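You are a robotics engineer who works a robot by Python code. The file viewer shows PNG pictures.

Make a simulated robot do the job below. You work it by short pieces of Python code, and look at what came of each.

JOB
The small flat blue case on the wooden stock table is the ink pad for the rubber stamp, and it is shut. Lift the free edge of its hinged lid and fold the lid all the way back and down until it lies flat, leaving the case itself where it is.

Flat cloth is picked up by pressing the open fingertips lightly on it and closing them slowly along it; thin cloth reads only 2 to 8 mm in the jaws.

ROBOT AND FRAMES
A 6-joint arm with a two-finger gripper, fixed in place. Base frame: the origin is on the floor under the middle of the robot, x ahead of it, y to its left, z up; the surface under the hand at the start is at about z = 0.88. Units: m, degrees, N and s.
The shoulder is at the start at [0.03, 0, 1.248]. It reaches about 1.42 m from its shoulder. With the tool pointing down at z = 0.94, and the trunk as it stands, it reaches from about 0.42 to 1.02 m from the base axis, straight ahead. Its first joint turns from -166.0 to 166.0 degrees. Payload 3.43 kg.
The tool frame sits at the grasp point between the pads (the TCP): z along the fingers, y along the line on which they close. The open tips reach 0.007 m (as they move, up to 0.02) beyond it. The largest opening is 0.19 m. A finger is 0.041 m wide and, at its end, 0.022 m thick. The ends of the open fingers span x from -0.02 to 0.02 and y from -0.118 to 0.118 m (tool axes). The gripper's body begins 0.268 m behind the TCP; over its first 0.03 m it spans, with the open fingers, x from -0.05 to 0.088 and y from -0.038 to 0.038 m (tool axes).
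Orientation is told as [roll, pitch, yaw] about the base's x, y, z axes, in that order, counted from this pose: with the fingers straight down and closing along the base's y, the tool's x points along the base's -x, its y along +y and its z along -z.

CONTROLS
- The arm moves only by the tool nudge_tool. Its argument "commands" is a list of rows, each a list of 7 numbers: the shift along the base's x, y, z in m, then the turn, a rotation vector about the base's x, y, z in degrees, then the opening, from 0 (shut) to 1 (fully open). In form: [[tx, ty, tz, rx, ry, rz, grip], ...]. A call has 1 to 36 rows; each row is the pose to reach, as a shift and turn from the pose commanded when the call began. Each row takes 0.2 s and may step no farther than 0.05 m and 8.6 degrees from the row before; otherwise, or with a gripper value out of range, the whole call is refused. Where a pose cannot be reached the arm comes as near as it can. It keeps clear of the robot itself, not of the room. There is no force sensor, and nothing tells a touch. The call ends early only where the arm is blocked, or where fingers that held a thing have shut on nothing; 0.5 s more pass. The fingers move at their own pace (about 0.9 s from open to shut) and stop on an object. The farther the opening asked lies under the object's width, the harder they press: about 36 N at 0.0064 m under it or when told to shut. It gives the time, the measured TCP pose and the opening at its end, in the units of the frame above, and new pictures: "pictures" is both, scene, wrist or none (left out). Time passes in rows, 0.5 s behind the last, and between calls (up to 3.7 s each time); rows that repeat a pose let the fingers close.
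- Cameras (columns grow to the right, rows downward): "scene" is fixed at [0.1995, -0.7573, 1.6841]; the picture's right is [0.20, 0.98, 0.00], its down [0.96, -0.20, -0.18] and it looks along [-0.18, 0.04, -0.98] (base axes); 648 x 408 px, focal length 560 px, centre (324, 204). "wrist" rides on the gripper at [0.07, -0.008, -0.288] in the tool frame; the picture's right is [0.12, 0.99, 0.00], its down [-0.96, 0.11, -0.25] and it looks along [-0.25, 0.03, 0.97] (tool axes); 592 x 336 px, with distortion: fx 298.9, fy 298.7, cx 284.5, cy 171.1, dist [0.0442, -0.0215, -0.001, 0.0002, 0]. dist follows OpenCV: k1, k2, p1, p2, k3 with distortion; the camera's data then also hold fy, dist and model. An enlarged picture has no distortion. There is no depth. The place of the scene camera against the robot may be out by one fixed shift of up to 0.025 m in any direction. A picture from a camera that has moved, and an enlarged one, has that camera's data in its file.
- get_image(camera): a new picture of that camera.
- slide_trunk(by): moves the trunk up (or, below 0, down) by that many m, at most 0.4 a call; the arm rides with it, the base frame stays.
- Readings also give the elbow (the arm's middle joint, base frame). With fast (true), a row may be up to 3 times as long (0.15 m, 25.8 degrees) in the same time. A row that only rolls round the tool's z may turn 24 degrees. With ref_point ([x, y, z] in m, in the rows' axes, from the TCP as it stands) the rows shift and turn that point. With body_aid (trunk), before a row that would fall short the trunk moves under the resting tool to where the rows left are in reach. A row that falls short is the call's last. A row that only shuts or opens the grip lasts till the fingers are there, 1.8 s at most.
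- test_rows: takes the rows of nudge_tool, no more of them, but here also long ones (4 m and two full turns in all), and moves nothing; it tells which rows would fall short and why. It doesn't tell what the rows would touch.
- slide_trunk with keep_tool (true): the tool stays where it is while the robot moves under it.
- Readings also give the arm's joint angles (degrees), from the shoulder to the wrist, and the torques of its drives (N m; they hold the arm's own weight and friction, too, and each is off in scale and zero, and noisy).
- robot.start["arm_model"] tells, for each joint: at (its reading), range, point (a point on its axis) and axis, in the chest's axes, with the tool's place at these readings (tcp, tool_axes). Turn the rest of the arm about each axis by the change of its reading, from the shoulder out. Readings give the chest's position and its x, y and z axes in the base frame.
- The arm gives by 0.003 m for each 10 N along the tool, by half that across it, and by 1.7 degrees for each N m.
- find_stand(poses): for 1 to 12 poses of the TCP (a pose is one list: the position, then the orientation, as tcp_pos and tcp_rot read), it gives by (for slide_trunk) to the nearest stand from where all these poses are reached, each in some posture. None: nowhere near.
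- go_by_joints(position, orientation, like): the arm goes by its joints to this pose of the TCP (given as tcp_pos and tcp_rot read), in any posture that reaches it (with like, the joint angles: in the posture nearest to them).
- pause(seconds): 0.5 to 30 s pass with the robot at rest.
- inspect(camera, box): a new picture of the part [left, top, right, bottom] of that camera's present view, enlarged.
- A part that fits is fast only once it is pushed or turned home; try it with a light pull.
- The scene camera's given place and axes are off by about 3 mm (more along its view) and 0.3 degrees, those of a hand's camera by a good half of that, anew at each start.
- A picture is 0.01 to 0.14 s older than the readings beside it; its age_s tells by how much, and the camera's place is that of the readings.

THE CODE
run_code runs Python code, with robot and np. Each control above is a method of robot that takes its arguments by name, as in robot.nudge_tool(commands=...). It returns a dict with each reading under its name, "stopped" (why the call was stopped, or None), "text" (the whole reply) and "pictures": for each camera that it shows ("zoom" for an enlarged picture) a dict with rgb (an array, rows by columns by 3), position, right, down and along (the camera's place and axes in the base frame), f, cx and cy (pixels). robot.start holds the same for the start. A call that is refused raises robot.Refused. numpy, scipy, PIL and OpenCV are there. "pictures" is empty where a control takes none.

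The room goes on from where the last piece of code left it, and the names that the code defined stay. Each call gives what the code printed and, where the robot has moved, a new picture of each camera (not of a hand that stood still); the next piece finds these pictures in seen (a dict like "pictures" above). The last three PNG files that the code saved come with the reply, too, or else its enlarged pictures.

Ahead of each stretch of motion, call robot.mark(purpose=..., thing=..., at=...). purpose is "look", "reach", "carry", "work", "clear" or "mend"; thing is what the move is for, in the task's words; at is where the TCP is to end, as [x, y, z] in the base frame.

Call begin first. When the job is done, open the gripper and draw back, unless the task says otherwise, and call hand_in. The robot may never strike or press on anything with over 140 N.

Request:
begin()

```text
The code runs in /workdir/runs/start0.
time: 0.0
tcp_pos: [0.0311, -0.7075, 1.1386]
tcp_rot: [0.0, -0.1, 0.0]
gripper_width: 0.19
joint angles: [90.0, 28.4, 0.0, 91.0, 0.0, 60.6, -90.0]
joint torques: [0.26, -37.83, 0.23, -9.59, -0.12, -0.25, 0.46]
elbow: [0.0294, -0.3089, 1.7255]
trunk travel left (down, up): [-0.225, 0.215]
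chest position: [-0.001, -0.0002, 1.2468]
chest axes: [[1.0, 0.0005, -0.0001], [-0.0005, 1.0, 0.0001], [0.0001, -0.0001, 1.0]]
at 0 s; pictures: scene, wrist
```

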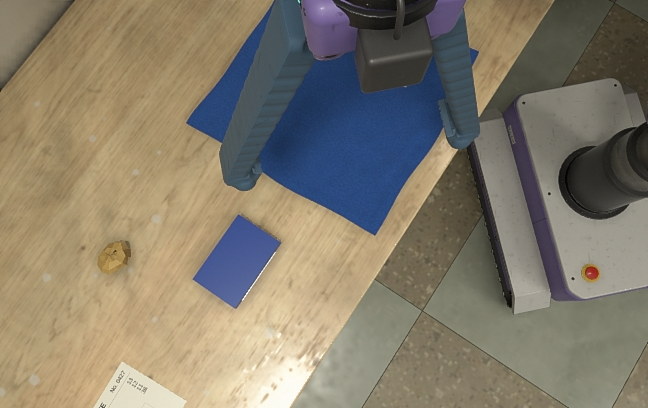

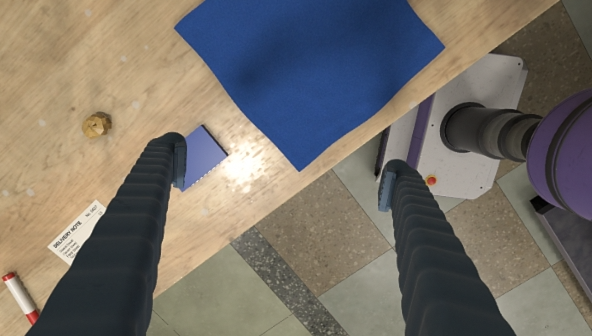

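```python
print(robot.start.keys())
print(robot.start['arm_model'])
for k,p in robot.start['pictures'].items():
    print(k,{a:b for a,b in p.items() if a!='rgb'})
z1=robot.inspect(camera='scene',box=[180,205,295,320])
z2=robot.inspect(camera='wrist',box=[160,110,250,200])
for z in (z1,z2):
    print(z['text'])
    print({a:(b if a!='rgb' else b.shape) for a,b in z['pictures']['zoom'].items()})
```

```text
dict_keys(['stopped', 'text', 'time', 'tcp_pos', 'tcp_rot', 'gripper_width', 'joint angles', 'joint torques', 'elbow', 'trunk travel left (down, up)', 'chest position', 'chest axes', 'pictures', 'arm_model'])
{'at': [90.0, 28.41, 0.0, 91.03, 0.0, 60.56, -90.03], 'range': [[-164.0, 164.0], [-84.0, 118.0], [0.0, 0.0], [2.0, 147.0], [-164.0, 164.0], [-115.0, 115.0], [-172.0, 172.0]], 'point': [[0.0299, 0.0001, -0.1765], [0.0299, 0.0001, 0.0015], [0.0299, -0.0812, 0.1519], [0.0299, -0.3106, 0.4815], [0.0299, -0.4525, 0.4531], [0.0299, -0.7072, 0.3094], [0.0299, -0.7072, 0.2394]], 'axis': [[0.0001, -0.0001, -1.0], [1.0, 0.0, 0.0001], [0.0, 0.0, 0.0], [1.0, 0.0, 0.0001], [0.0001, -0.8709, -0.4914], [1.0, 0.0001, 0.0], [0.0, -0.0001, -1.0]], 'slides': [False, False, False, False, False, False, False], 'tcp': [0.0299, -0.7072, -0.1056], 'tool_axes': [[-1.0, -0.0006, 0.0], [-0.0006, 1.0, -0.0001], [0.0, -0.0001, -1.0]]}
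scene {'position': array([ 0.1995, -0.7573,  1.6841]), 'right': array([0.1988, 0.98  , 0.    ]), 'down': array([ 0.9633, -0.1954, -0.1839]), 'along': array([-0.1802,  0.0366, -0.9829]), 'f': 560.5, 'cx': 324.0, 'cy': 204.0, 'age_s': 0.037}
wrist {'position': array([-0.0401, -0.7165,  1.4273]), 'right': array([-0.1193,  0.9929,  0.0015]), 'down': array([0.9615, 0.1151, 0.2494]), 'along': array([ 0.2474,  0.0312, -0.9684]), 'f': 298.9, 'cx': 284.5, 'cy': 171.1, 'fy': 298.7, 'dist': array([ 0.0442, -0.0215, -0.001 ,  0.0002,  0.    ]), 'model': 'radial', 'age_s': 0.05}
3.55 times; it has an f, cx and cy of its own
{'position': array([ 0.1995, -0.7573,  1.6841]), 'right': array([0.1988, 0.98  , 0.    ]), 'down': array([ 0.9633, -0.1954, -0.1839]), 'along': array([-0.1802,  0.0366, -0.9829]), 'f': 1988.5, 'cx': 630.9, 'cy': -3.5, 'age_s': 0.037, 'rgb': (408, 648, 3)}
3.72 times; it has an f, cx and cy of its own
{'position': array([-0.0401, -0.7165,  1.4273]), 'right': array([-0.1193,  0.9929,  0.0015]), 'down': array([0.9615, 0.1151, 0.2494]), 'along': array([ 0.2474,  0.0312, -0.9684]), 'f': 1112.5, 'cx': 590.1, 'cy': 226.8, 'age_s': 0.05, 'rgb': (335, 592, 3)}
at 0 s; pictures: 002_zoom.png, 003_zoom.png
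```

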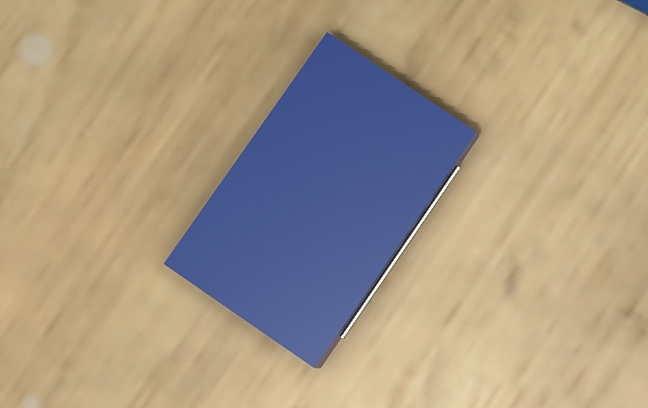

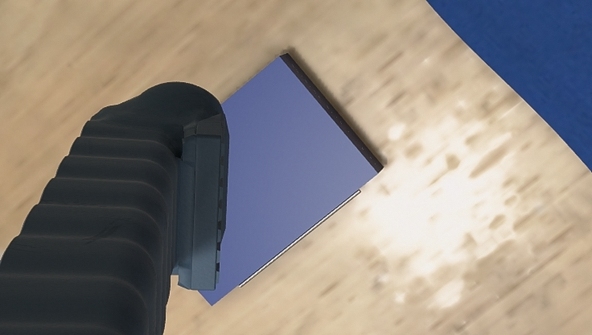

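```python
from PIL import Image
import cv2
def ray(p,u,v):
    if 'dist' in p and p.get('dist') is not None:
        K=np.array([[p['f'],0,p['cx']],[0,p['fy'],p['cy']],[0,0,1]])
        x,y=cv2.undistortPoints(np.array([[[u,v]]],float),K,np.array(p['dist']))[0,0]
    else:
        x,y=(u-p['cx'])/p['f'],(v-p['cy'])/p['f']
    d=p['along']+x*p['right']+y*p['down']
    return np.array(p['position']),d/np.linalg.norm(d)
def onz(p,u,v,z):
    o,d=ray(p,u,v); return o+d*(z-o[2])/d[2]
def tri(*rs):
    A=np.zeros((3,3));b=np.zeros(3)
    for o,d in rs:
        M=np.eye(3)-np.outer(d,d);A+=M;b+=M@o
    x=np.linalg.solve(A,b)
    return x,[np.linalg.norm(np.cross(x-o,d)) for o,d in rs]
def proj(p,X):
    d=np.array(X)-p['position']
    c=np.array([d@p['right'],d@p['down'],d@p['along']])
    if 'dist' in p and p.get('dist') is not None:
        K=np.array([[p['f'],0,p['cx']],[0,p['fy'],p['cy']],[0,0,1]])
        return cv2.projectPoints(c[None],np.zeros(3),np.zeros(3),K,np.array(p['dist']))[0][0,0]
    return np.array([p['cx']+p['f']*c[0]/c[2],p['cy']+p['f']*c[1]/c[2]])
np.set_printoptions(precision=4,suppress=True)
S=z1['pictures']['zoom'];W=z2['pictures']['zoom']
for a,b in [((327,32),(279,56)),((476,131),(378,173)),((316,368),(212,305)),((459,167),(360,190)),((342,338),(241,287))]:
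    print(tri(ray(S,*a),ray(W,*b)))
for a in [(327,32),(476,131),(316,368),(164,264)]: print(onz(S,*a,0.895))
a=robot.inspect(camera='scene',box=[225,208,295,268])
b=robot.inspect(camera='scene',box=[188,255,258,315])
c=robot.inspect(camera='wrist',box=[190,118,240,168])
```

```text
(array([ 0.0364, -0.8592,  0.8638]), [np.float64(0.005315337781372785), np.float64(0.005315337781372532)])
(array([ 0.0901, -0.8059,  0.8624]), [np.float64(0.0050835386330680766), np.float64(0.005083538633067924)])
(array([ 0.1719, -0.8875,  0.8646]), [np.float64(0.005557633382906612), np.float64(0.005557633382906592)])
(array([ 0.1024, -0.8161,  0.8536]), [np.float64(0.0050884155178677675), np.float64(0.005088415517867374)])
(array([ 0.1622, -0.8754,  0.8576]), [np.float64(0.0047920085980839465), np.float64(0.004792008598083894)])
[ 0.0448 -0.8506  0.895 ]
[ 0.096  -0.7993  0.895 ]
[ 0.1749 -0.8776  0.895 ]
[ 0.1233 -0.9294  0.895 ]
at 0 s; pictures: 004_zoom.png, 005_zoom.png, 006_zoom.png
```

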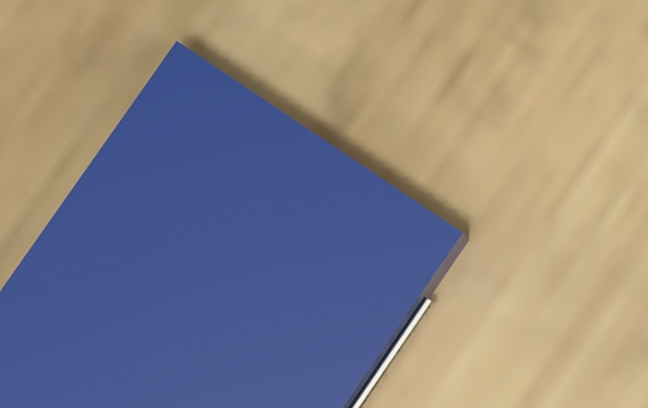

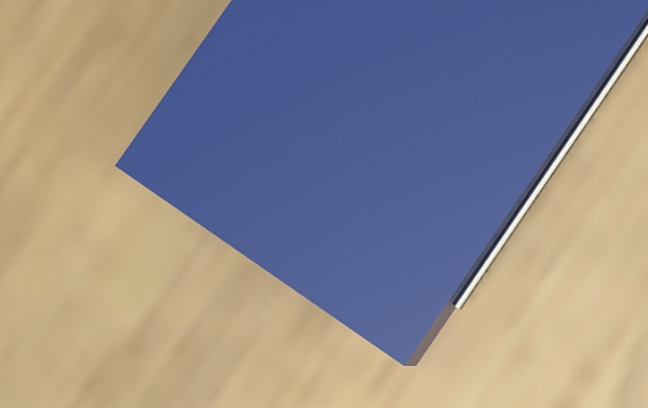

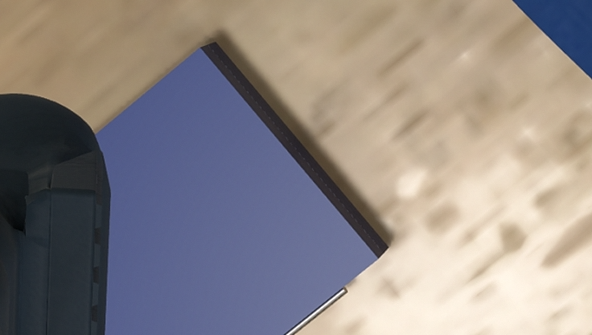

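```python
def save(p,name,gamma=1.0,scale=1,box=None):
    im=p['rgb']
    if box: im=im[box[1]:box[3],box[0]:box[2]]
    im=(255*(im/255.)**gamma).astype(np.uint8)
    im=cv2.resize(im,None,fx=scale,fy=scale,interpolation=cv2.INTER_CUBIC)
    Image.fromarray(im).save(name)
save(c['pictures']['zoom'],'a.png',0.5,4,[170,20,420,300])
d=robot.inspect(camera='scene',box=[205,130,285,200]);save(d['pictures']['zoom'],'b.png',0.7,1.5)
e=robot.inspect(camera='scene',box=[420,85,500,155]);save(e['pictures']['zoom'],'c.png',0.7,1.5)
```

```text
at 0 s; pictures: a.png, b.png, c.png
```

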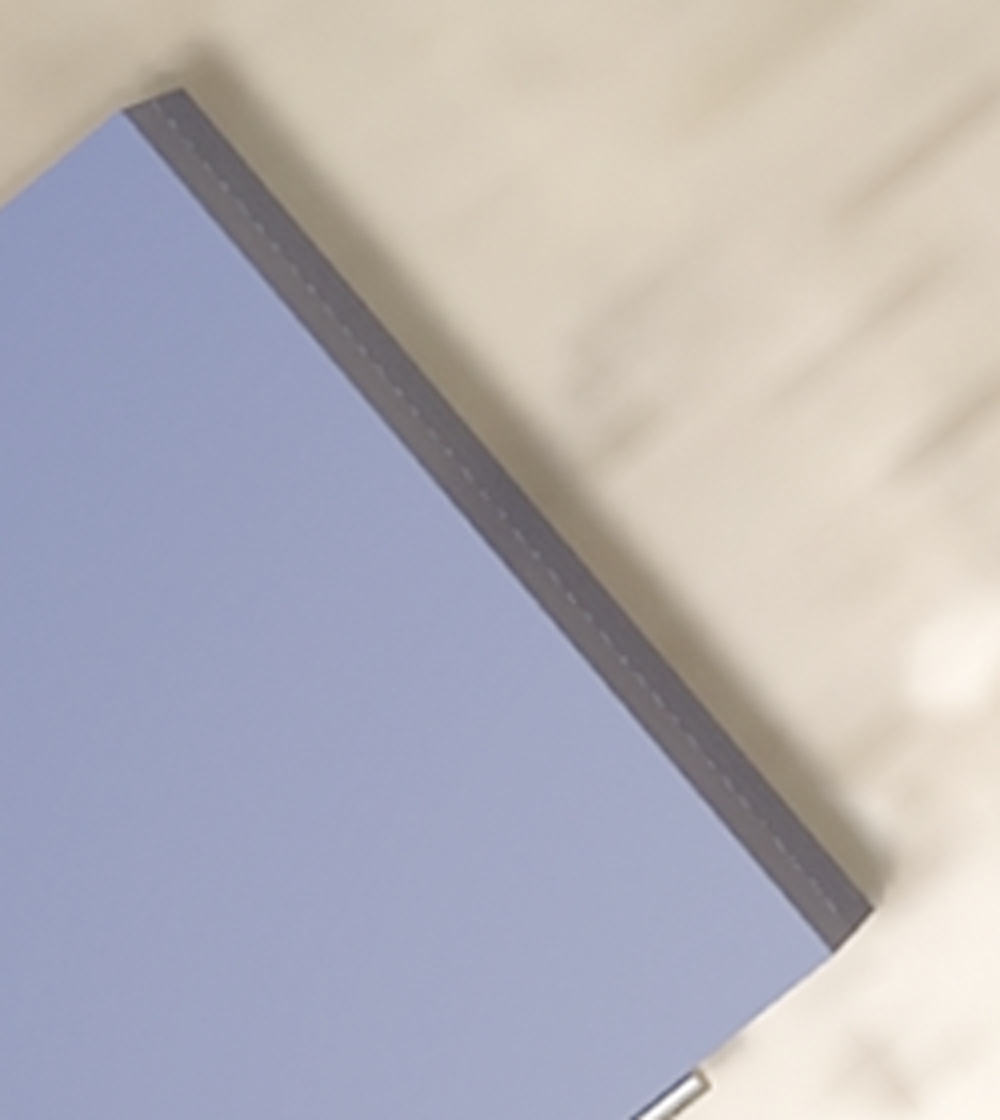

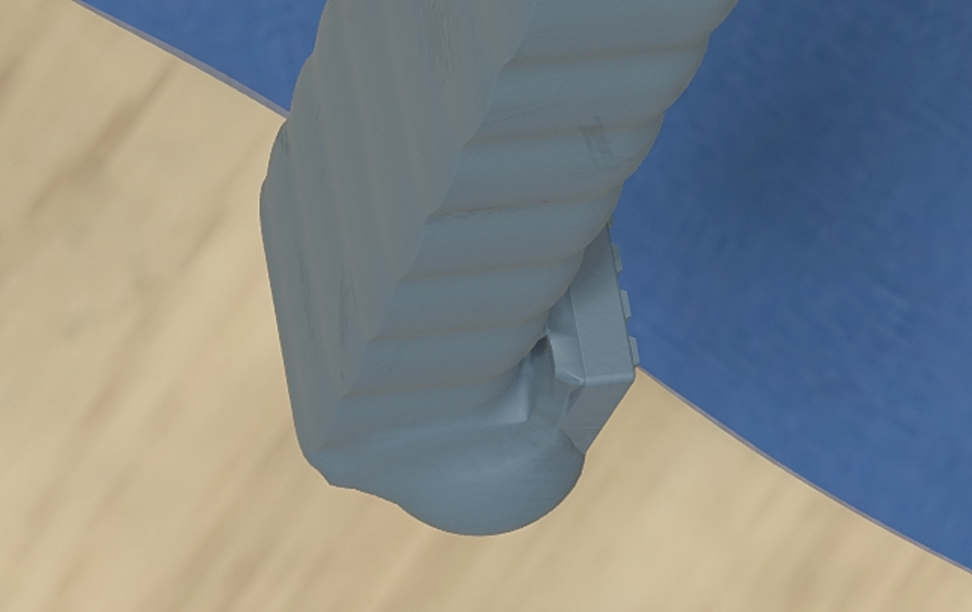

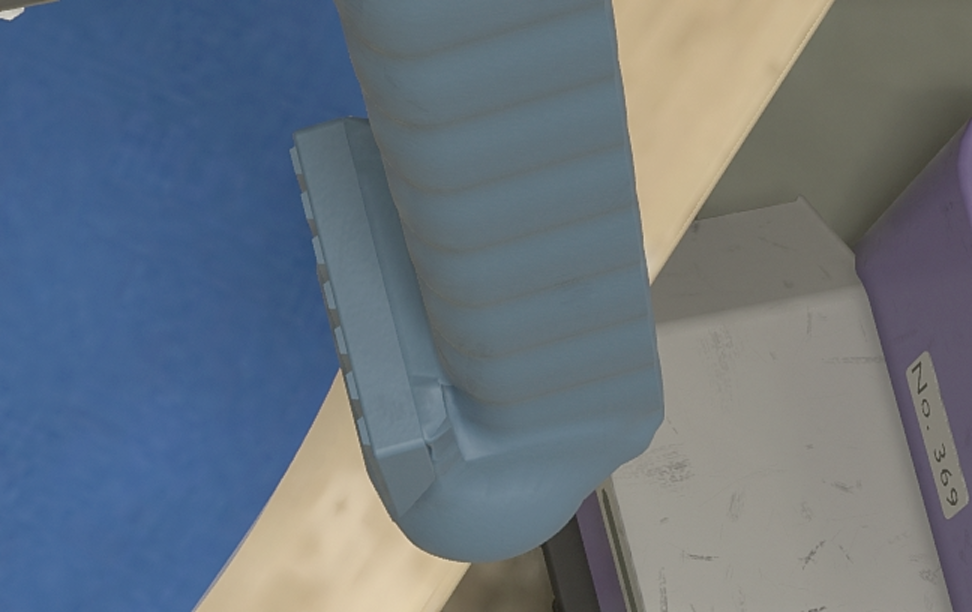

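```python
C=c['pictures']['zoom']
def height(p,top,bot,ztop):
    T=onz(p,*top,ztop); o,dd=ray(p,*bot)
    x,res=tri((T,np.array([0,0,1.])),(o,dd)); return T,T[2]-x[2],res[0]
for zt in (0.88,0.9):
    print(height(C,(170+121/4,20+110/4),(170+184/4,20+88/4),zt))
    print(height(C,(170+834/4,20+952/4),(170+875/4,20+908/4),zt))
f1=robot.inspect(camera='wrist',box=[135,125,215,200]);save(f1['pictures']['zoom'],'a.png',0.55,2)
f2=robot.inspect(camera='wrist',box=[355,150,435,225]);save(f2['pictures']['zoom'],'b.png',0.55,2)
for q in (f1,f2,d,e): print({a:(b if a!='rgb' else b.shape) for a,b in q['pictures']['zoom'].items() if a in('f','cx','cy','rgb')})
```

```text
(array([ 0.0322, -0.8599,  0.88  ]), np.float64(0.016201761276349202), np.float64(4.995058640789994e-05))
(array([ 0.0847, -0.8077,  0.88  ]), np.float64(0.015779962948012538), np.float64(3.351173903379405e-05))
(array([ 0.0296, -0.8547,  0.9   ]), np.float64(0.015609699837418112), np.float64(4.812524065939601e-05))
(array([ 0.0801, -0.8043,  0.9   ]), np.float64(0.015203315297802278), np.float64(3.228711856847387e-05))
{'f': 1337.5, 'cx': 782.2, 'cy': 205.4, 'rgb': (335, 592, 3)}
{'f': 1337.5, 'cx': -194.6, 'cy': 94.0, 'rgb': (335, 592, 3)}
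{'f': 3266.8, 'cx': 784.5, 'cy': 431.3, 'rgb': (408, 648, 3)}
{'f': 3266.8, 'cx': -468.7, 'cy': 693.6, 'rgb': (408, 648, 3)}
at 0 s; pictures: a.png, b.png
```

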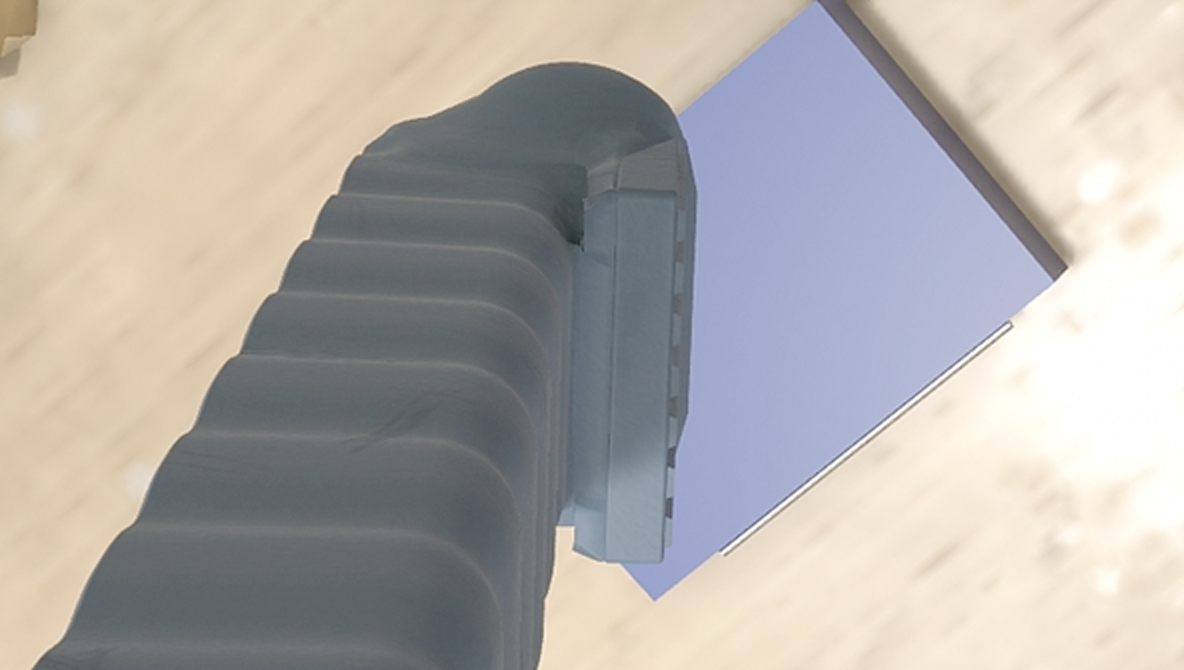

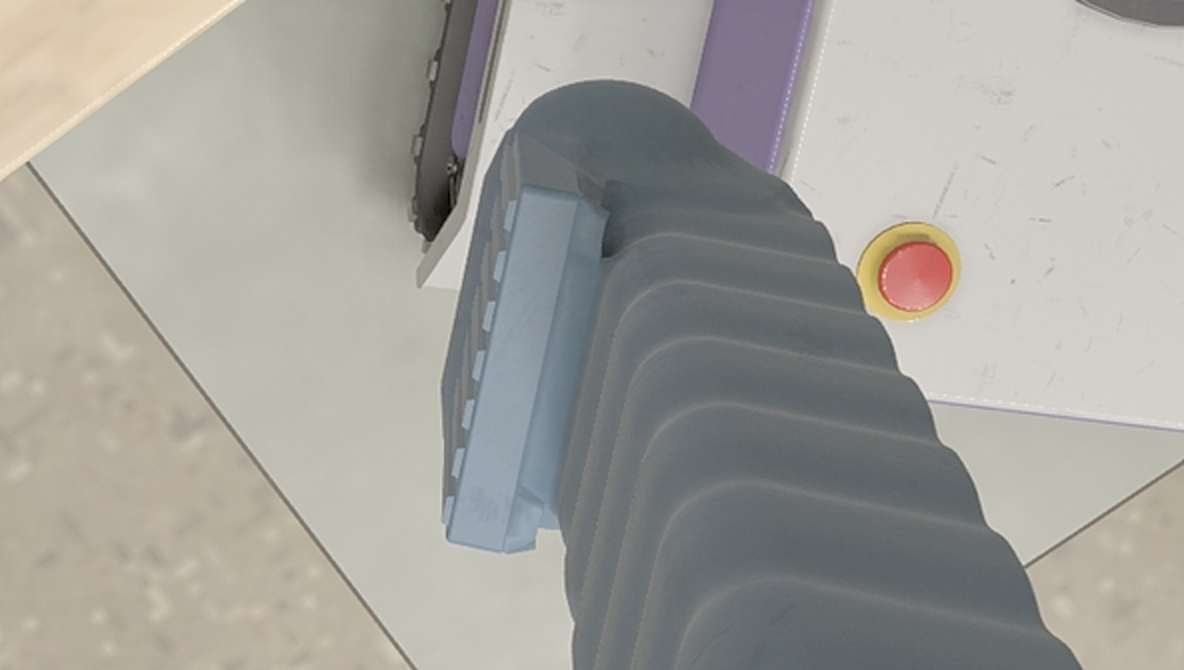

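```python
from scipy.spatial.transform import Rotation as Rot
R0=np.diag([-1.,1,-1])
def Rtool(rpy): return Rot.from_euler('xyz',rpy,degrees=True).as_matrix()@R0
def rpy(R): return Rot.from_matrix(R@R0.T).as_euler('xyz',degrees=True)
cur_p=np.array(robot.start['tcp_pos']);cur_R=Rtool([0,0,0])
yaw=45.
def axes(yaw):
    y=np.radians(yaw); return np.array([-np.cos(y),-np.sin(y),0]),np.array([-np.sin(y),np.cos(y),0])
U,A=axes(yaw);Z=np.array([0,0,1.])
def Rphi(phi): # phi: elevation of hand's back direction measured from U
    return Rot.from_rotvec(A*np.radians(phi-90)).as_matrix()@Rtool([0,0,yaw])
print(-Rphi(75)[:,2],Rphi(75)[:,0],rpy(Rphi(75)))
def row(p,R,g): return list(np.array(p)-cur_p)+list(Rot.from_matrix(R@cur_R.T).as_rotvec(degrees=True))+[g]
F=np.array([0.07,-0.897,0.895]);H=F-0.076*U-0.008*Z
for phi0 in (80,75,70,65):
    P0=F+0.008*(-Rphi(phi0)[:,2])
    rows=[row(P0+0.08*Z,Rphi(phi0),0.7),row(P0,Rphi(phi0),0.7)]
    for th in range(10,111,10):
        Q=Rot.from_rotvec(A*np.radians(th)).as_matrix()
        rows.append(row(H+Q@(P0-H),Rphi(phi0+th),0.6))
    print(phi0,robot.test_rows(commands=rows)['text'])
sc0=robot.start['pictures']['scene'];w0=robot.start['pictures']['wrist']
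for px in [(295,408),(375,280),(555,0)]:
    X=onz(sc0,*px,0.88);print(X,(X-H)@U)
```

```text
[-0.183  -0.183   0.9659] [-0.683  -0.683  -0.2588] [ -0. -15.  45.]
80 every row is in reach
75 every row is in reach
70 would fall short: row 1 (row 1: the arm is stretched; short by 0.003 m and 1.0 degrees; another posture of the arm reaches the last pose; with body_aid the robot looks for a place from which the rows are in reach)
65 would fall short: row 1, 2 (row 1: the arm is stretched; short by 0.022 m and 4.0 degrees; another posture of the arm reaches the last pose; with body_aid the robot looks for a place from which the rows are in reach)
[ 0.3221 -0.8226  0.88  ] -0.1549158994934366
[ 0.1744 -0.6781  0.88  ] -0.1525928962677837
[-0.1946 -0.3082  0.88  ] -0.15329621572396904
at 0 s; pictures: scene, wrist
```

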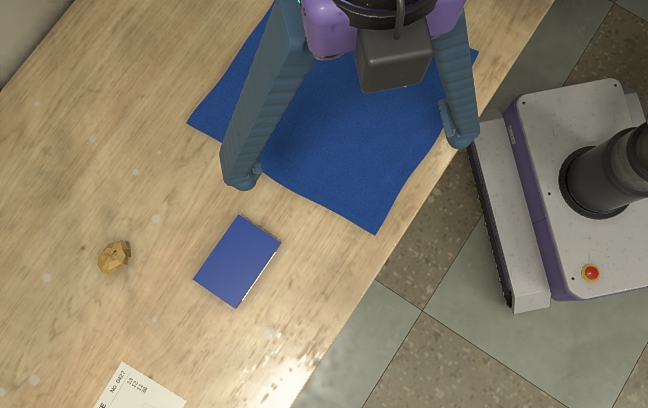

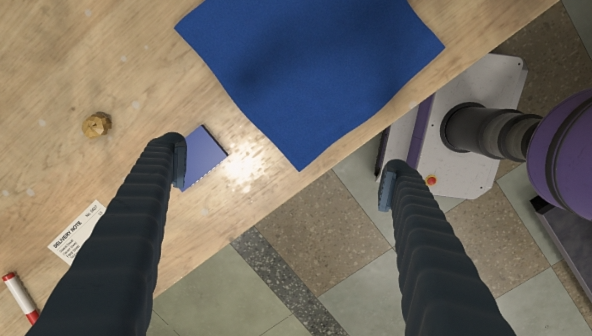

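```python
from scipy.spatial.transform import Slerp
cur_g=1.0
def smooth(n):
    t=np.arange(1,n+1)/n; return t*t*(3-2*t)
def line(p,R,g,n,p0=None,Ra=None,g0=None):
    p0=cur_p if p0 is None else p0; Ra=cur_R if Ra is None else Ra; g0=cur_g if g0 is None else g0
    sl=Slerp([0,1],Rot.from_matrix([Ra,R]))
    return [(p0+(np.array(p)-p0)*s,sl(s).as_matrix(),g0+(g-g0)*s) for s in smooth(n)]
def go(path,**kw):
    global cur_p,cur_R,cur_g,last
    last=robot.nudge_tool(commands=[[float(x) for x in row(*q)] for q in path],**kw)
    cur_p,cur_R,cur_g=path[-1]
    print(last['text']);print('cmd',cur_p,rpy(cur_R),cur_g*0.19)
    return last
Ppre=np.array([0.068,-0.899,0.955])
robot.mark(purpose='reach',thing='free edge of the ink pad lid',at=list(Ppre))
r1=go(line(Ppre,Rphi(75),0.68,12),pictures='both')
```

```text
time: 3.5
tcp_pos: [0.0669, -0.8982, 0.9555]
tcp_rot: [0.1, -15.2, 44.9]
gripper_width: 0.1295
joint angles: [92.4, 68.9, 0.0, 34.1, 10.2, 88.3, -138.6]
joint torques: [0.04, -60.24, 0.6, -10.15, 0.34, 0.03, 0.52]
elbow: [0.008, -0.5482, 1.4095]
joints allow a turn about the tool's z of: [310.0, -30.0]
trunk travel left (down, up): [-0.225, 0.215]
chest position: [-0.0011, -0.0001, 1.2469]
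chest axes: [[1.0, 0.0003, 0.0], [-0.0003, 1.0, 0.0001], [0.0, -0.0001, 1.0]]
cmd [ 0.068 -0.899  0.955] [  0. -15.  45.] 0.1292
at 4 s; pictures: scene, wrist
```

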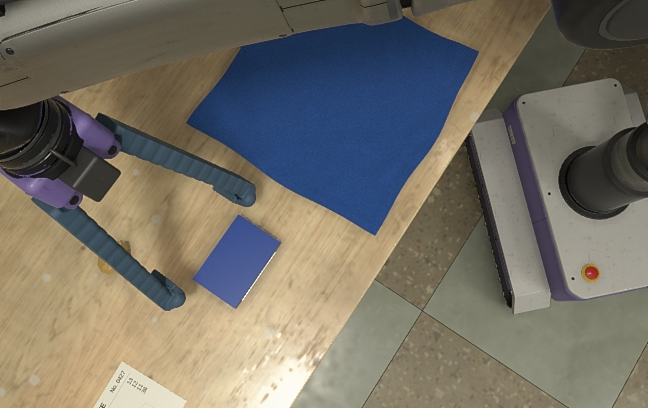

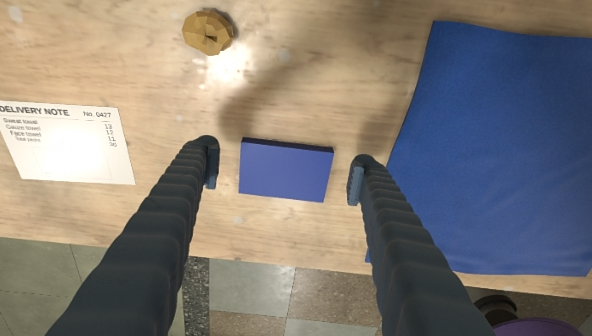

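```python
w1=robot.inspect(camera='wrist',box=[225,128,345,208])['pictures']['zoom'];save(w1,'a.png',0.6,2)
s1=robot.inspect(camera='scene',box=[200,160,270,215])['pictures']['zoom'];save(s1,'b.png',0.6,2)
s2=robot.inspect(camera='scene',box=[130,260,200,315])['pictures']['zoom'];save(s2,'c.png',0.6,2)
for q in (w1,s1,s2): print({a:(b if a!='rgb' else b.shape) for a,b in q.items()})
```

```text
{'position': array([-0.0286, -1.0073,  1.2152]), 'right': array([-0.7837,  0.6203, -0.0296]), 'down': array([0.5294, 0.6923, 0.4904]), 'along': array([ 0.3247,  0.3687, -0.871 ]), 'f': 1250.8, 'cx': 293.8, 'cy': 180.1, 'age_s': 0.042, 'rgb': (335, 592, 3)}
{'position': array([ 0.1995, -0.7573,  1.6841]), 'right': array([0.1988, 0.98  , 0.    ]), 'down': array([ 0.9633, -0.1954, -0.1839]), 'along': array([-0.1802,  0.0366, -0.9829]), 'f': 4157.8, 'cx': 984.2, 'cy': 326.4, 'age_s': 0.03, 'rgb': (408, 648, 3)}
{'position': array([ 0.1995, -0.7573,  1.6841]), 'right': array([0.1988, 0.98  , 0.    ]), 'down': array([ 0.9633, -0.1954, -0.1839]), 'along': array([-0.1802,  0.0366, -0.9829]), 'f': 4157.8, 'cx': 1503.5, 'cy': -415.4, 'age_s': 0.03, 'rgb': (408, 648, 3)}
at 4 s; pictures: a.png, b.png, c.png
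```

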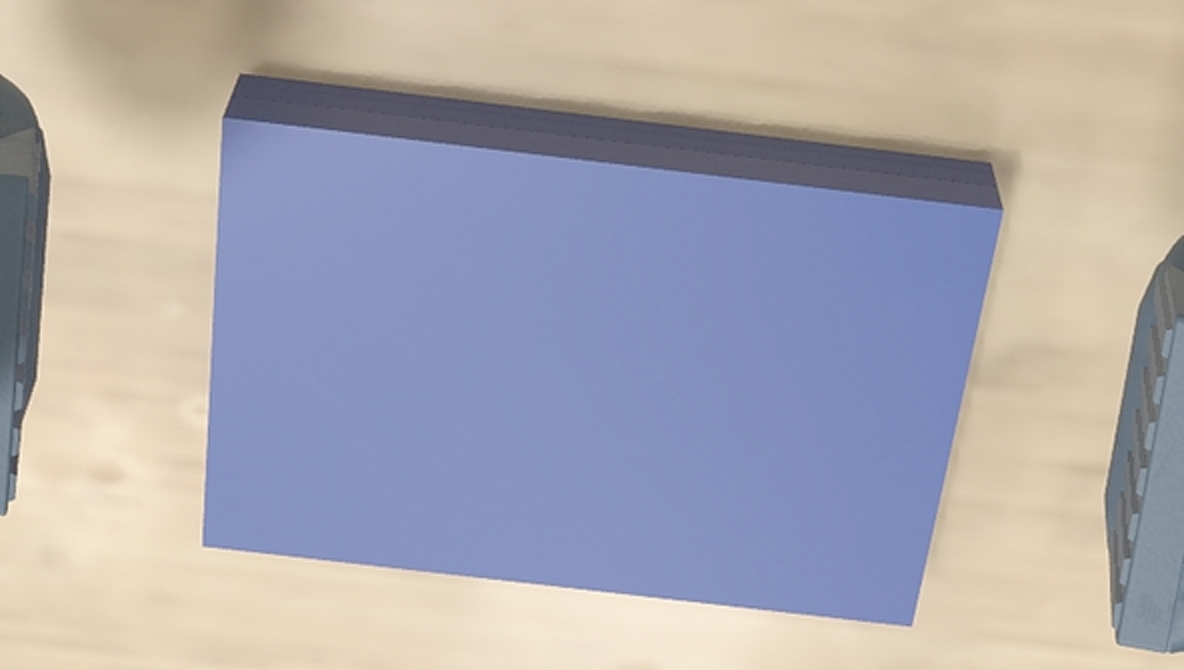

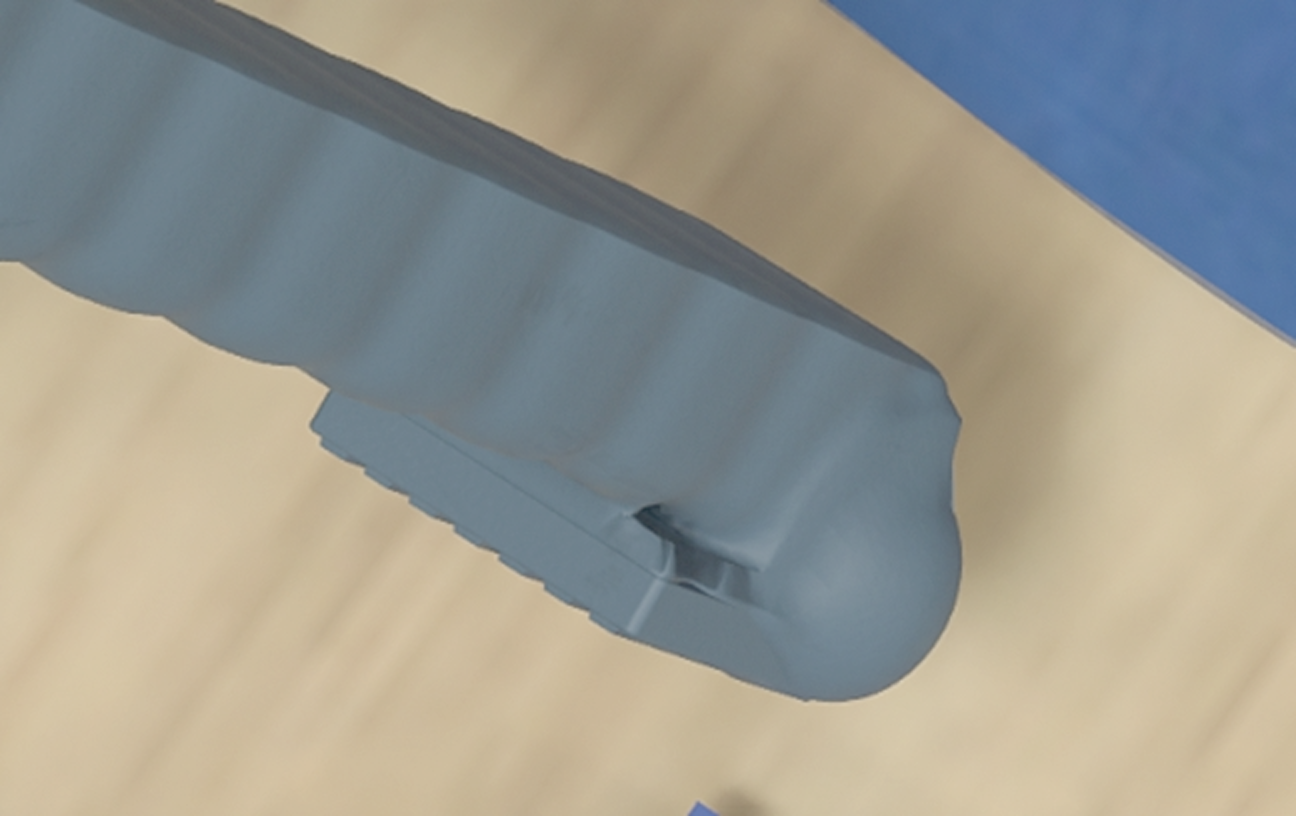

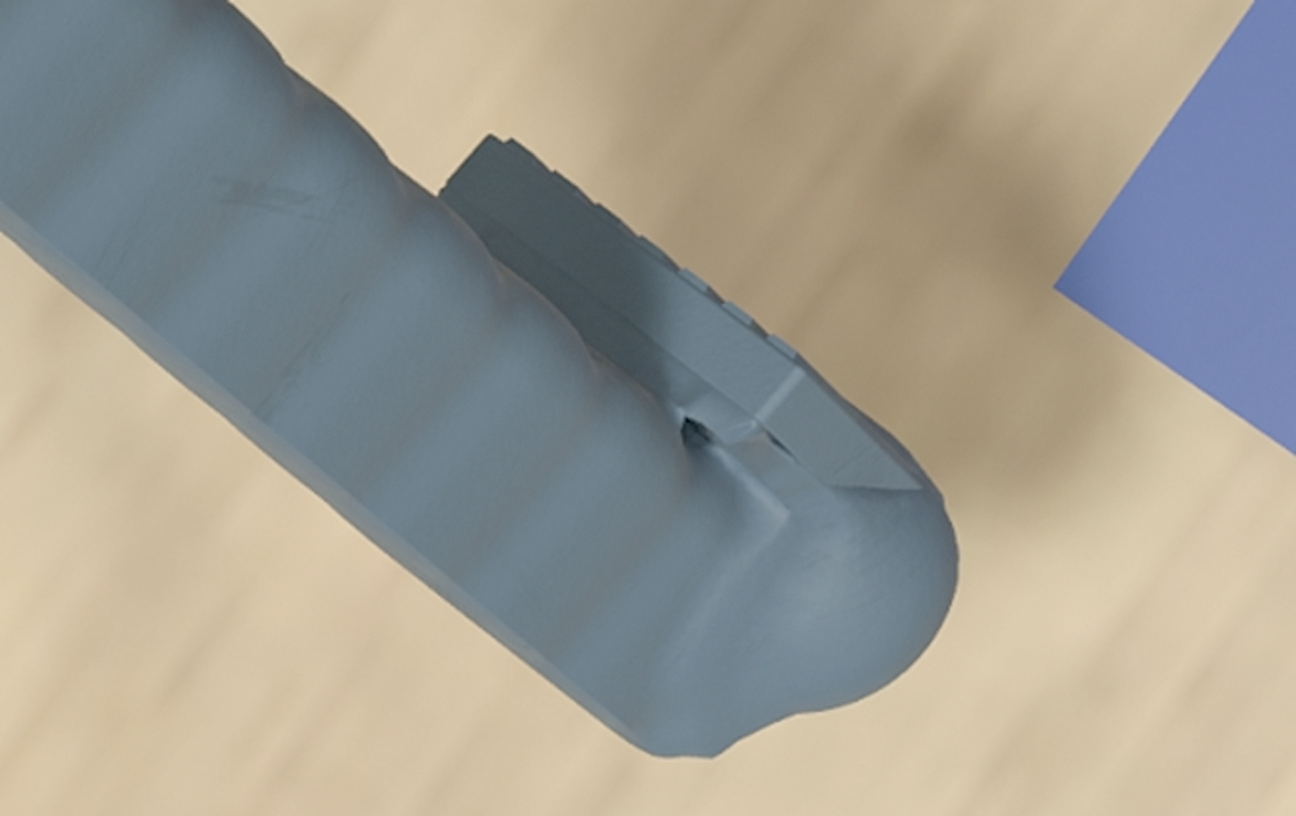

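```python
F1=f1['pictures']['zoom'];F2=f2['pictures']['zoom']
# corners: FR free/+A, HR hinge/+A, HL hinge/-A, FL free/-A
c1={'FR':(1002/2,209/2),'HR':(912/2,626/2),'HL':(203/2,546/2),'FL':(223/2,118/2),'FRb':(991/2,163/2),'FLb':(241/2,74/2)}
c0={'FR':(C,170+121/4,20+110/4),'HR':(C,170+834/4,20+952/4),'HL':(F1,654/2,601/2),'FRb':(C,170+184/4,20+88/4)}
for k in c0: print(k,tri(ray(*c0[k]),ray(w1,*c1[k])))
def totool(p,rd):
    R=Rtool(rd['tcp_rot']);t=np.array(rd['tcp_pos']);q=dict(p)
    q['position']=R.T@(p['position']-t)
    for k in('right','down','along'): q[k]=R.T@p[k]
    return q
print(totool(w1,r1)['position'],totool(F1,robot.start)['position'])
g1=robot.inspect(camera='wrist',box=[180,128,240,195])['pictures']['zoom'];save(g1,'a.png',0.5,2.5,[150,0,450,335])
g2=robot.inspect(camera='wrist',box=[330,147,390,214])['pictures']['zoom'];save(g2,'b.png',0.5,2.5,[150,0,450,335])
def sym(p,a,b):
    o,d_=ray(p,*a);o2,d2=ray(p,*b);m=np.array([-1,1,1.])
    return tri((o,d_),(o2*m,d2*m))
T1=totool(F1,robot.start);T2=totool(F2,robot.start)
print(sym(T1,(676/2,192/2),(663/2,561/2)),sym(T1,(616/2,190/2),(605/2,561/2)))
print(sym(T2,(523/2,186/2),(448/2,541/2)),sym(T2,(579/2,196/2),(503/2,552/2)))
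```

```text
FR (array([ 0.0295, -0.8557,  0.8957]), [np.float64(0.0006320607076131142), np.float64(0.0006320607076131106)])
HR (array([ 0.0803, -0.8048,  0.8965]), [np.float64(0.0006280584898664282), np.float64(0.0006280584898664766)])
HL (array([ 0.158 , -0.8828,  0.8967]), [np.float64(0.0006478963965628417), np.float64(0.0006478963965629538)])
FRb (array([ 0.0295, -0.8556,  0.8802]), [np.float64(0.0007117181855070658), np.float64(0.0007117181855070734)])
[ 0.0715 -0.0094 -0.2886] [ 0.0707 -0.009  -0.2888]
(array([ 0.0184, -0.0869, -0.0384]), [np.float64(5.26673801042599e-05), np.float64(5.26673801042407e-05)]) (array([ 0.0184, -0.0918, -0.0404]), [np.float64(5.15246682856948e-05), np.float64(5.152466828569258e-05)])
(array([ 0.0183,  0.0858, -0.0405]), [np.float64(3.899308789839679e-06), np.float64(3.8993087898054094e-06)]) (array([ 0.0183,  0.0908, -0.0419]), [np.float64(5.0196693198669126e-05), np.float64(5.0196693198665236e-05)])
at 4 s; pictures: a.png, b.png
```

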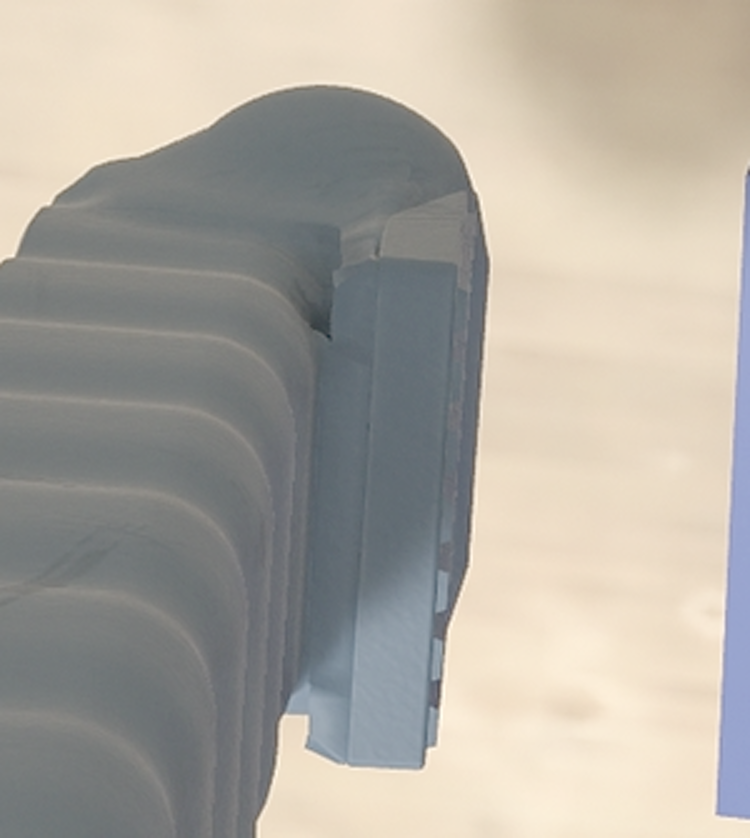

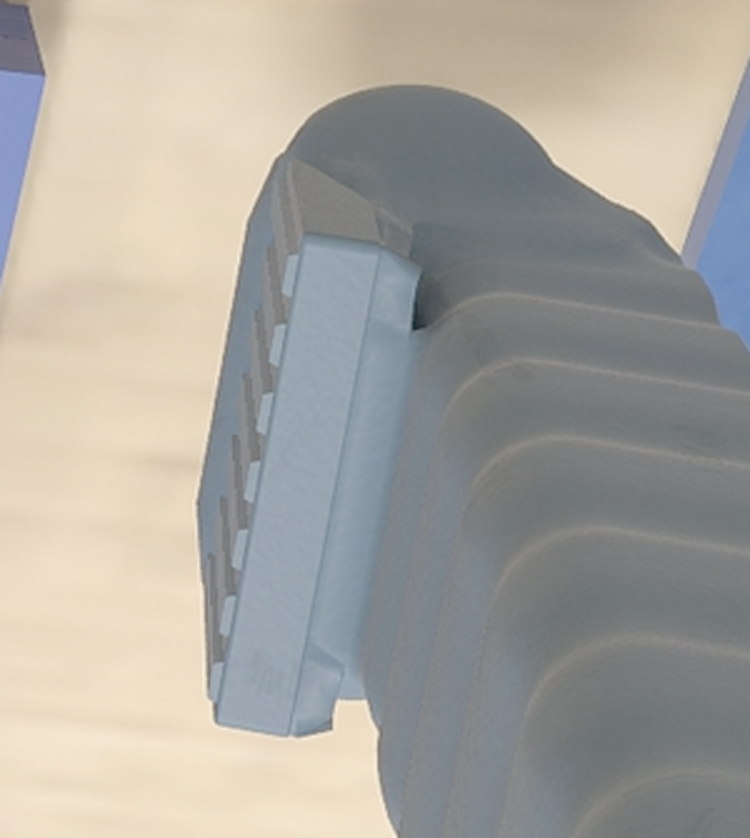

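```python
G1=totool(g1,r1);G2=totool(g2,r1)
k=lambda x,y:(150+x/2.5,y/2.5)
print('rear L',sym(G1,k(458,263),k(423,768)));print('rear R',sym(G2,k(303,235),k(218,726)))
print('cyl L',sym(G1,k(489,262),k(468,565)));print('cyl R',sym(G2,k(248,222),k(198,505)))
print('ridge end R',sym(G2,k(272,195),k(206,556)), sym(G2,k(263,247),k(220,498)))
print('ridge start R',sym(G2,k(288,256),k(210,700)))
def onplane(p,uv,ax,val):
    o,d_=ray(p,*uv);return o+d_*(val-o[ax])/d_[ax]
print('side end',onplane(G1,k(468,191),0,0.0184),onplane(G2,k(291,155),0,0.0184))
for z_ in (-0.01,0,0.005,0.01,0.015): print('dome',onplane(G1,k(330,86),2,z_),onplane(G2,k(425,86),2,z_))
S1=totool(s1,r1);S2=totool(s2,r1)
print(S1['position'])
print(sym(S1,(313/2,427/2),(630/2,636/2)),sym(S2,(490/2,135/2),(803/2,366/2)))
for kk in ('FR','HR','HL','FL'): print(kk,onz(w1,*c1[kk],0.896))
for kk in ('FR','HR','HL'): print(kk,onz(*c0[kk],0.896))
for a_ in [(327,32),(476,131),(316,368),(164,264)]: print(onz(S,*a_,0.896))
```

```text
rear L (array([ 0.0188, -0.0619, -0.0293]), [np.float64(2.8405328809732697e-05), np.float64(2.84053288097563e-05)])
rear R (array([ 0.0186,  0.0602, -0.0305]), [np.float64(0.00020042166900838588), np.float64(0.00020042166900837945)])
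cyl L (array([ 0.0125, -0.066 ,  0.0033]), [np.float64(5.721831597678239e-06), np.float64(5.7218315976772055e-06)])
cyl R (array([0.012 , 0.0648, 0.0044]), [np.float64(4.6319233278356255e-05), np.float64(4.631923327836071e-05)])
ridge end R (array([0.0152, 0.0653, 0.0007]), [np.float64(1.0039097893555787e-05), np.float64(1.0039097893583783e-05)]) (array([0.0106, 0.0658, 0.0022]), [np.float64(0.00010641679139386748), np.float64(0.00010641679139383731)])
ridge start R (array([ 0.0169,  0.0594, -0.03  ]), [np.float64(0.00012954966890783577), np.float64(0.0001295496689078489)])
side end [ 0.0184 -0.0676  0.0009] [0.0184 0.0664 0.0014]
dome [ 0.027  -0.0761 -0.01  ] [ 0.027   0.0726 -0.01  ]
dome [ 0.0254 -0.0785  0.    ] [0.0254 0.0755 0.    ]
dome [ 0.0246 -0.0797  0.005 ] [0.0246 0.077  0.005 ]
dome [ 0.0239 -0.0809  0.01  ] [0.0238 0.0785 0.01  ]
dome [ 0.0231 -0.0821  0.015 ] [0.023  0.0799 0.015 ]
[-0.3776  0.0073 -0.6524]
(array([0.0194, 0.0548, 0.0006]), [np.float64(0.00025004869063045165), np.float64(0.00025004869063046764)]) (array([ 0.0193, -0.0737, -0.0006]), [np.float64(7.561407165037897e-05), np.float64(7.561407165039277e-05)])
FR [ 0.0288 -0.8559  0.896 ]
HR [ 0.0798 -0.8045  0.896 ]
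HL [ 0.1577 -0.8824  0.896 ]
FL [ 0.1068 -0.9335  0.896 ]
FR [ 0.0301 -0.8557  0.896 ]
HR [ 0.081 -0.805  0.896]
HL [ 0.159  -0.8833  0.896 ]
[ 0.045  -0.8505  0.896 ]
[ 0.0961 -0.7992  0.896 ]
[ 0.1749 -0.8775  0.896 ]
[ 0.1234 -0.9292  0.896 ]
at 4 s; pictures: none, as the robot has not moved
```

```python
from scipy.optimize import least_squares
Sa=a['pictures']['zoom'] if isinstance(a,dict) else None
Sb=b['pictures']['zoom'] if isinstance(b,dict) else None
Xc={kk:onz(w1,*c1[kk],0.896)+np.array([0.0006,-0.0002,0]) for kk in('FR','HR','HL','FL')}
obs={'FR':(Sa,177,41),'HR':(Sa,462,232),'HL':(Sb,405,366),'FL':(Sb,115,165)}
def sh(p,s): q=dict(p);q['position']=p['position']+s;return q
res=least_squares(lambda s:np.concatenate([proj(sh(o[0],s),Xc[kk])-o[1:] for kk,o in obs.items()]),np.zeros(3));SH=res.x;print(SH,res.fun)
Fm=(Xc['FR']+Xc['FL'])/2;Hm=(Xc['HR']+Xc['HL'])/2
def loc(X): return np.array([(X-Hm)@U,(X-Hm)@A,X[2]])
print(Fm,Hm,loc(Fm))
x,rr=tri(ray(sh(Sa,SH),429,298),ray(C,345,290));print(loc(x),rr)
x,rr=tri(ray(sh(Sb,SH),457,306),ray(F1,723/2,553/2));print(loc(x),rr)
print(loc(onz(sh(Sa,SH),429,298,0.888)),loc(onz(C,345,290,0.888)),loc(onz(sh(Sb,SH),457,306,0.888)),loc(onz(F1,723/2,553/2,0.888)))
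print('seam',height(w1,c1['FR'],(996.5/2,186/2),0.896),height(w1,c1['FR'],c1['FRb'],0.896))
```

```text
[-0.0167 -0.0058 -0.0064] [-2.3356  0.0434  0.6779 -0.7869  0.9249 -0.7027  0.6825  1.4442]
[ 0.0684 -0.8949  0.896 ] [ 0.1193 -0.8437  0.896 ] [ 0.0723 -0.0002  0.896 ]
[-0.0015  0.0401  0.8915] [np.float64(4.350849872208906e-05), np.float64(4.3508498722328135e-05)]
[-0.0013 -0.0401  0.8906] [np.float64(0.00013157169626627725), np.float64(0.00013157169626648612)]
[-0.001   0.0402  0.888 ] [-0.0017  0.0391  0.888 ] [-0.0008 -0.0403  0.888 ] [-0.0015 -0.0412  0.888 ]
seam (array([ 0.0288, -0.8559,  0.896 ]), np.float64(0.007497701026695669), np.float64(3.5930875654071405e-05)) (array([ 0.0288, -0.8559,  0.896 ]), np.float64(0.015277767553529942), np.float64(7.321557758021385e-05))
at 4 s; pictures: none, as the robot has not moved
```

```python
O=np.array([Hm[0],Hm[1],0.])
def wp(u,z,a_=0.): return O+u*U+a_*A+z*Z
H=wp(-0.0008,0.8882)
Pg=wp(0.0569,0.9019)
robot.mark(purpose='reach',thing='free edge of the ink pad lid',at=list(Pg))
r2=go(line(Pg,Rphi(75),0.121/0.19,6),pictures='both')
w2=robot.inspect(camera='wrist',box=[195,120,380,225])['pictures']['zoom'];save(w2,'a.png',0.6,2)
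s3=robot.inspect(camera='scene',box=[205,180,275,235])['pictures']['zoom'];save(s3,'b.png',0.6,1.5)
s4=robot.inspect(camera='scene',box=[155,260,225,315])['pictures']['zoom'];save(s4,'c.png',0.6,1.5)
```

```text
time: 5.2
tcp_pos: [0.0783, -0.8853, 0.9029]
tcp_rot: [0.0, -14.9, 45.0]
gripper_width: 0.1216
joint angles: [91.7, 67.5, 0.0, 44.3, 10.4, 79.2, -139.6]
joint torques: [-0.98, -59.08, 1.67, -10.2, 0.31, 0.12, 0.46]
elbow: [0.0136, -0.5461, 1.4239]
joints allow a turn about the tool's z of: [310.0, -30.0]
trunk travel left (down, up): [-0.225, 0.215]
chest position: [-0.0011, -0.0002, 1.2469]
chest axes: [[1.0, 0.0003, 0.0], [-0.0003, 1.0, 0.0001], [0.0, -0.0001, 1.0]]
cmd [ 0.0791 -0.8839  0.9019] [ -0. -15.  45.] 0.121
at 5 s; pictures: scene, wrist, a.png, b.png, c.png
```

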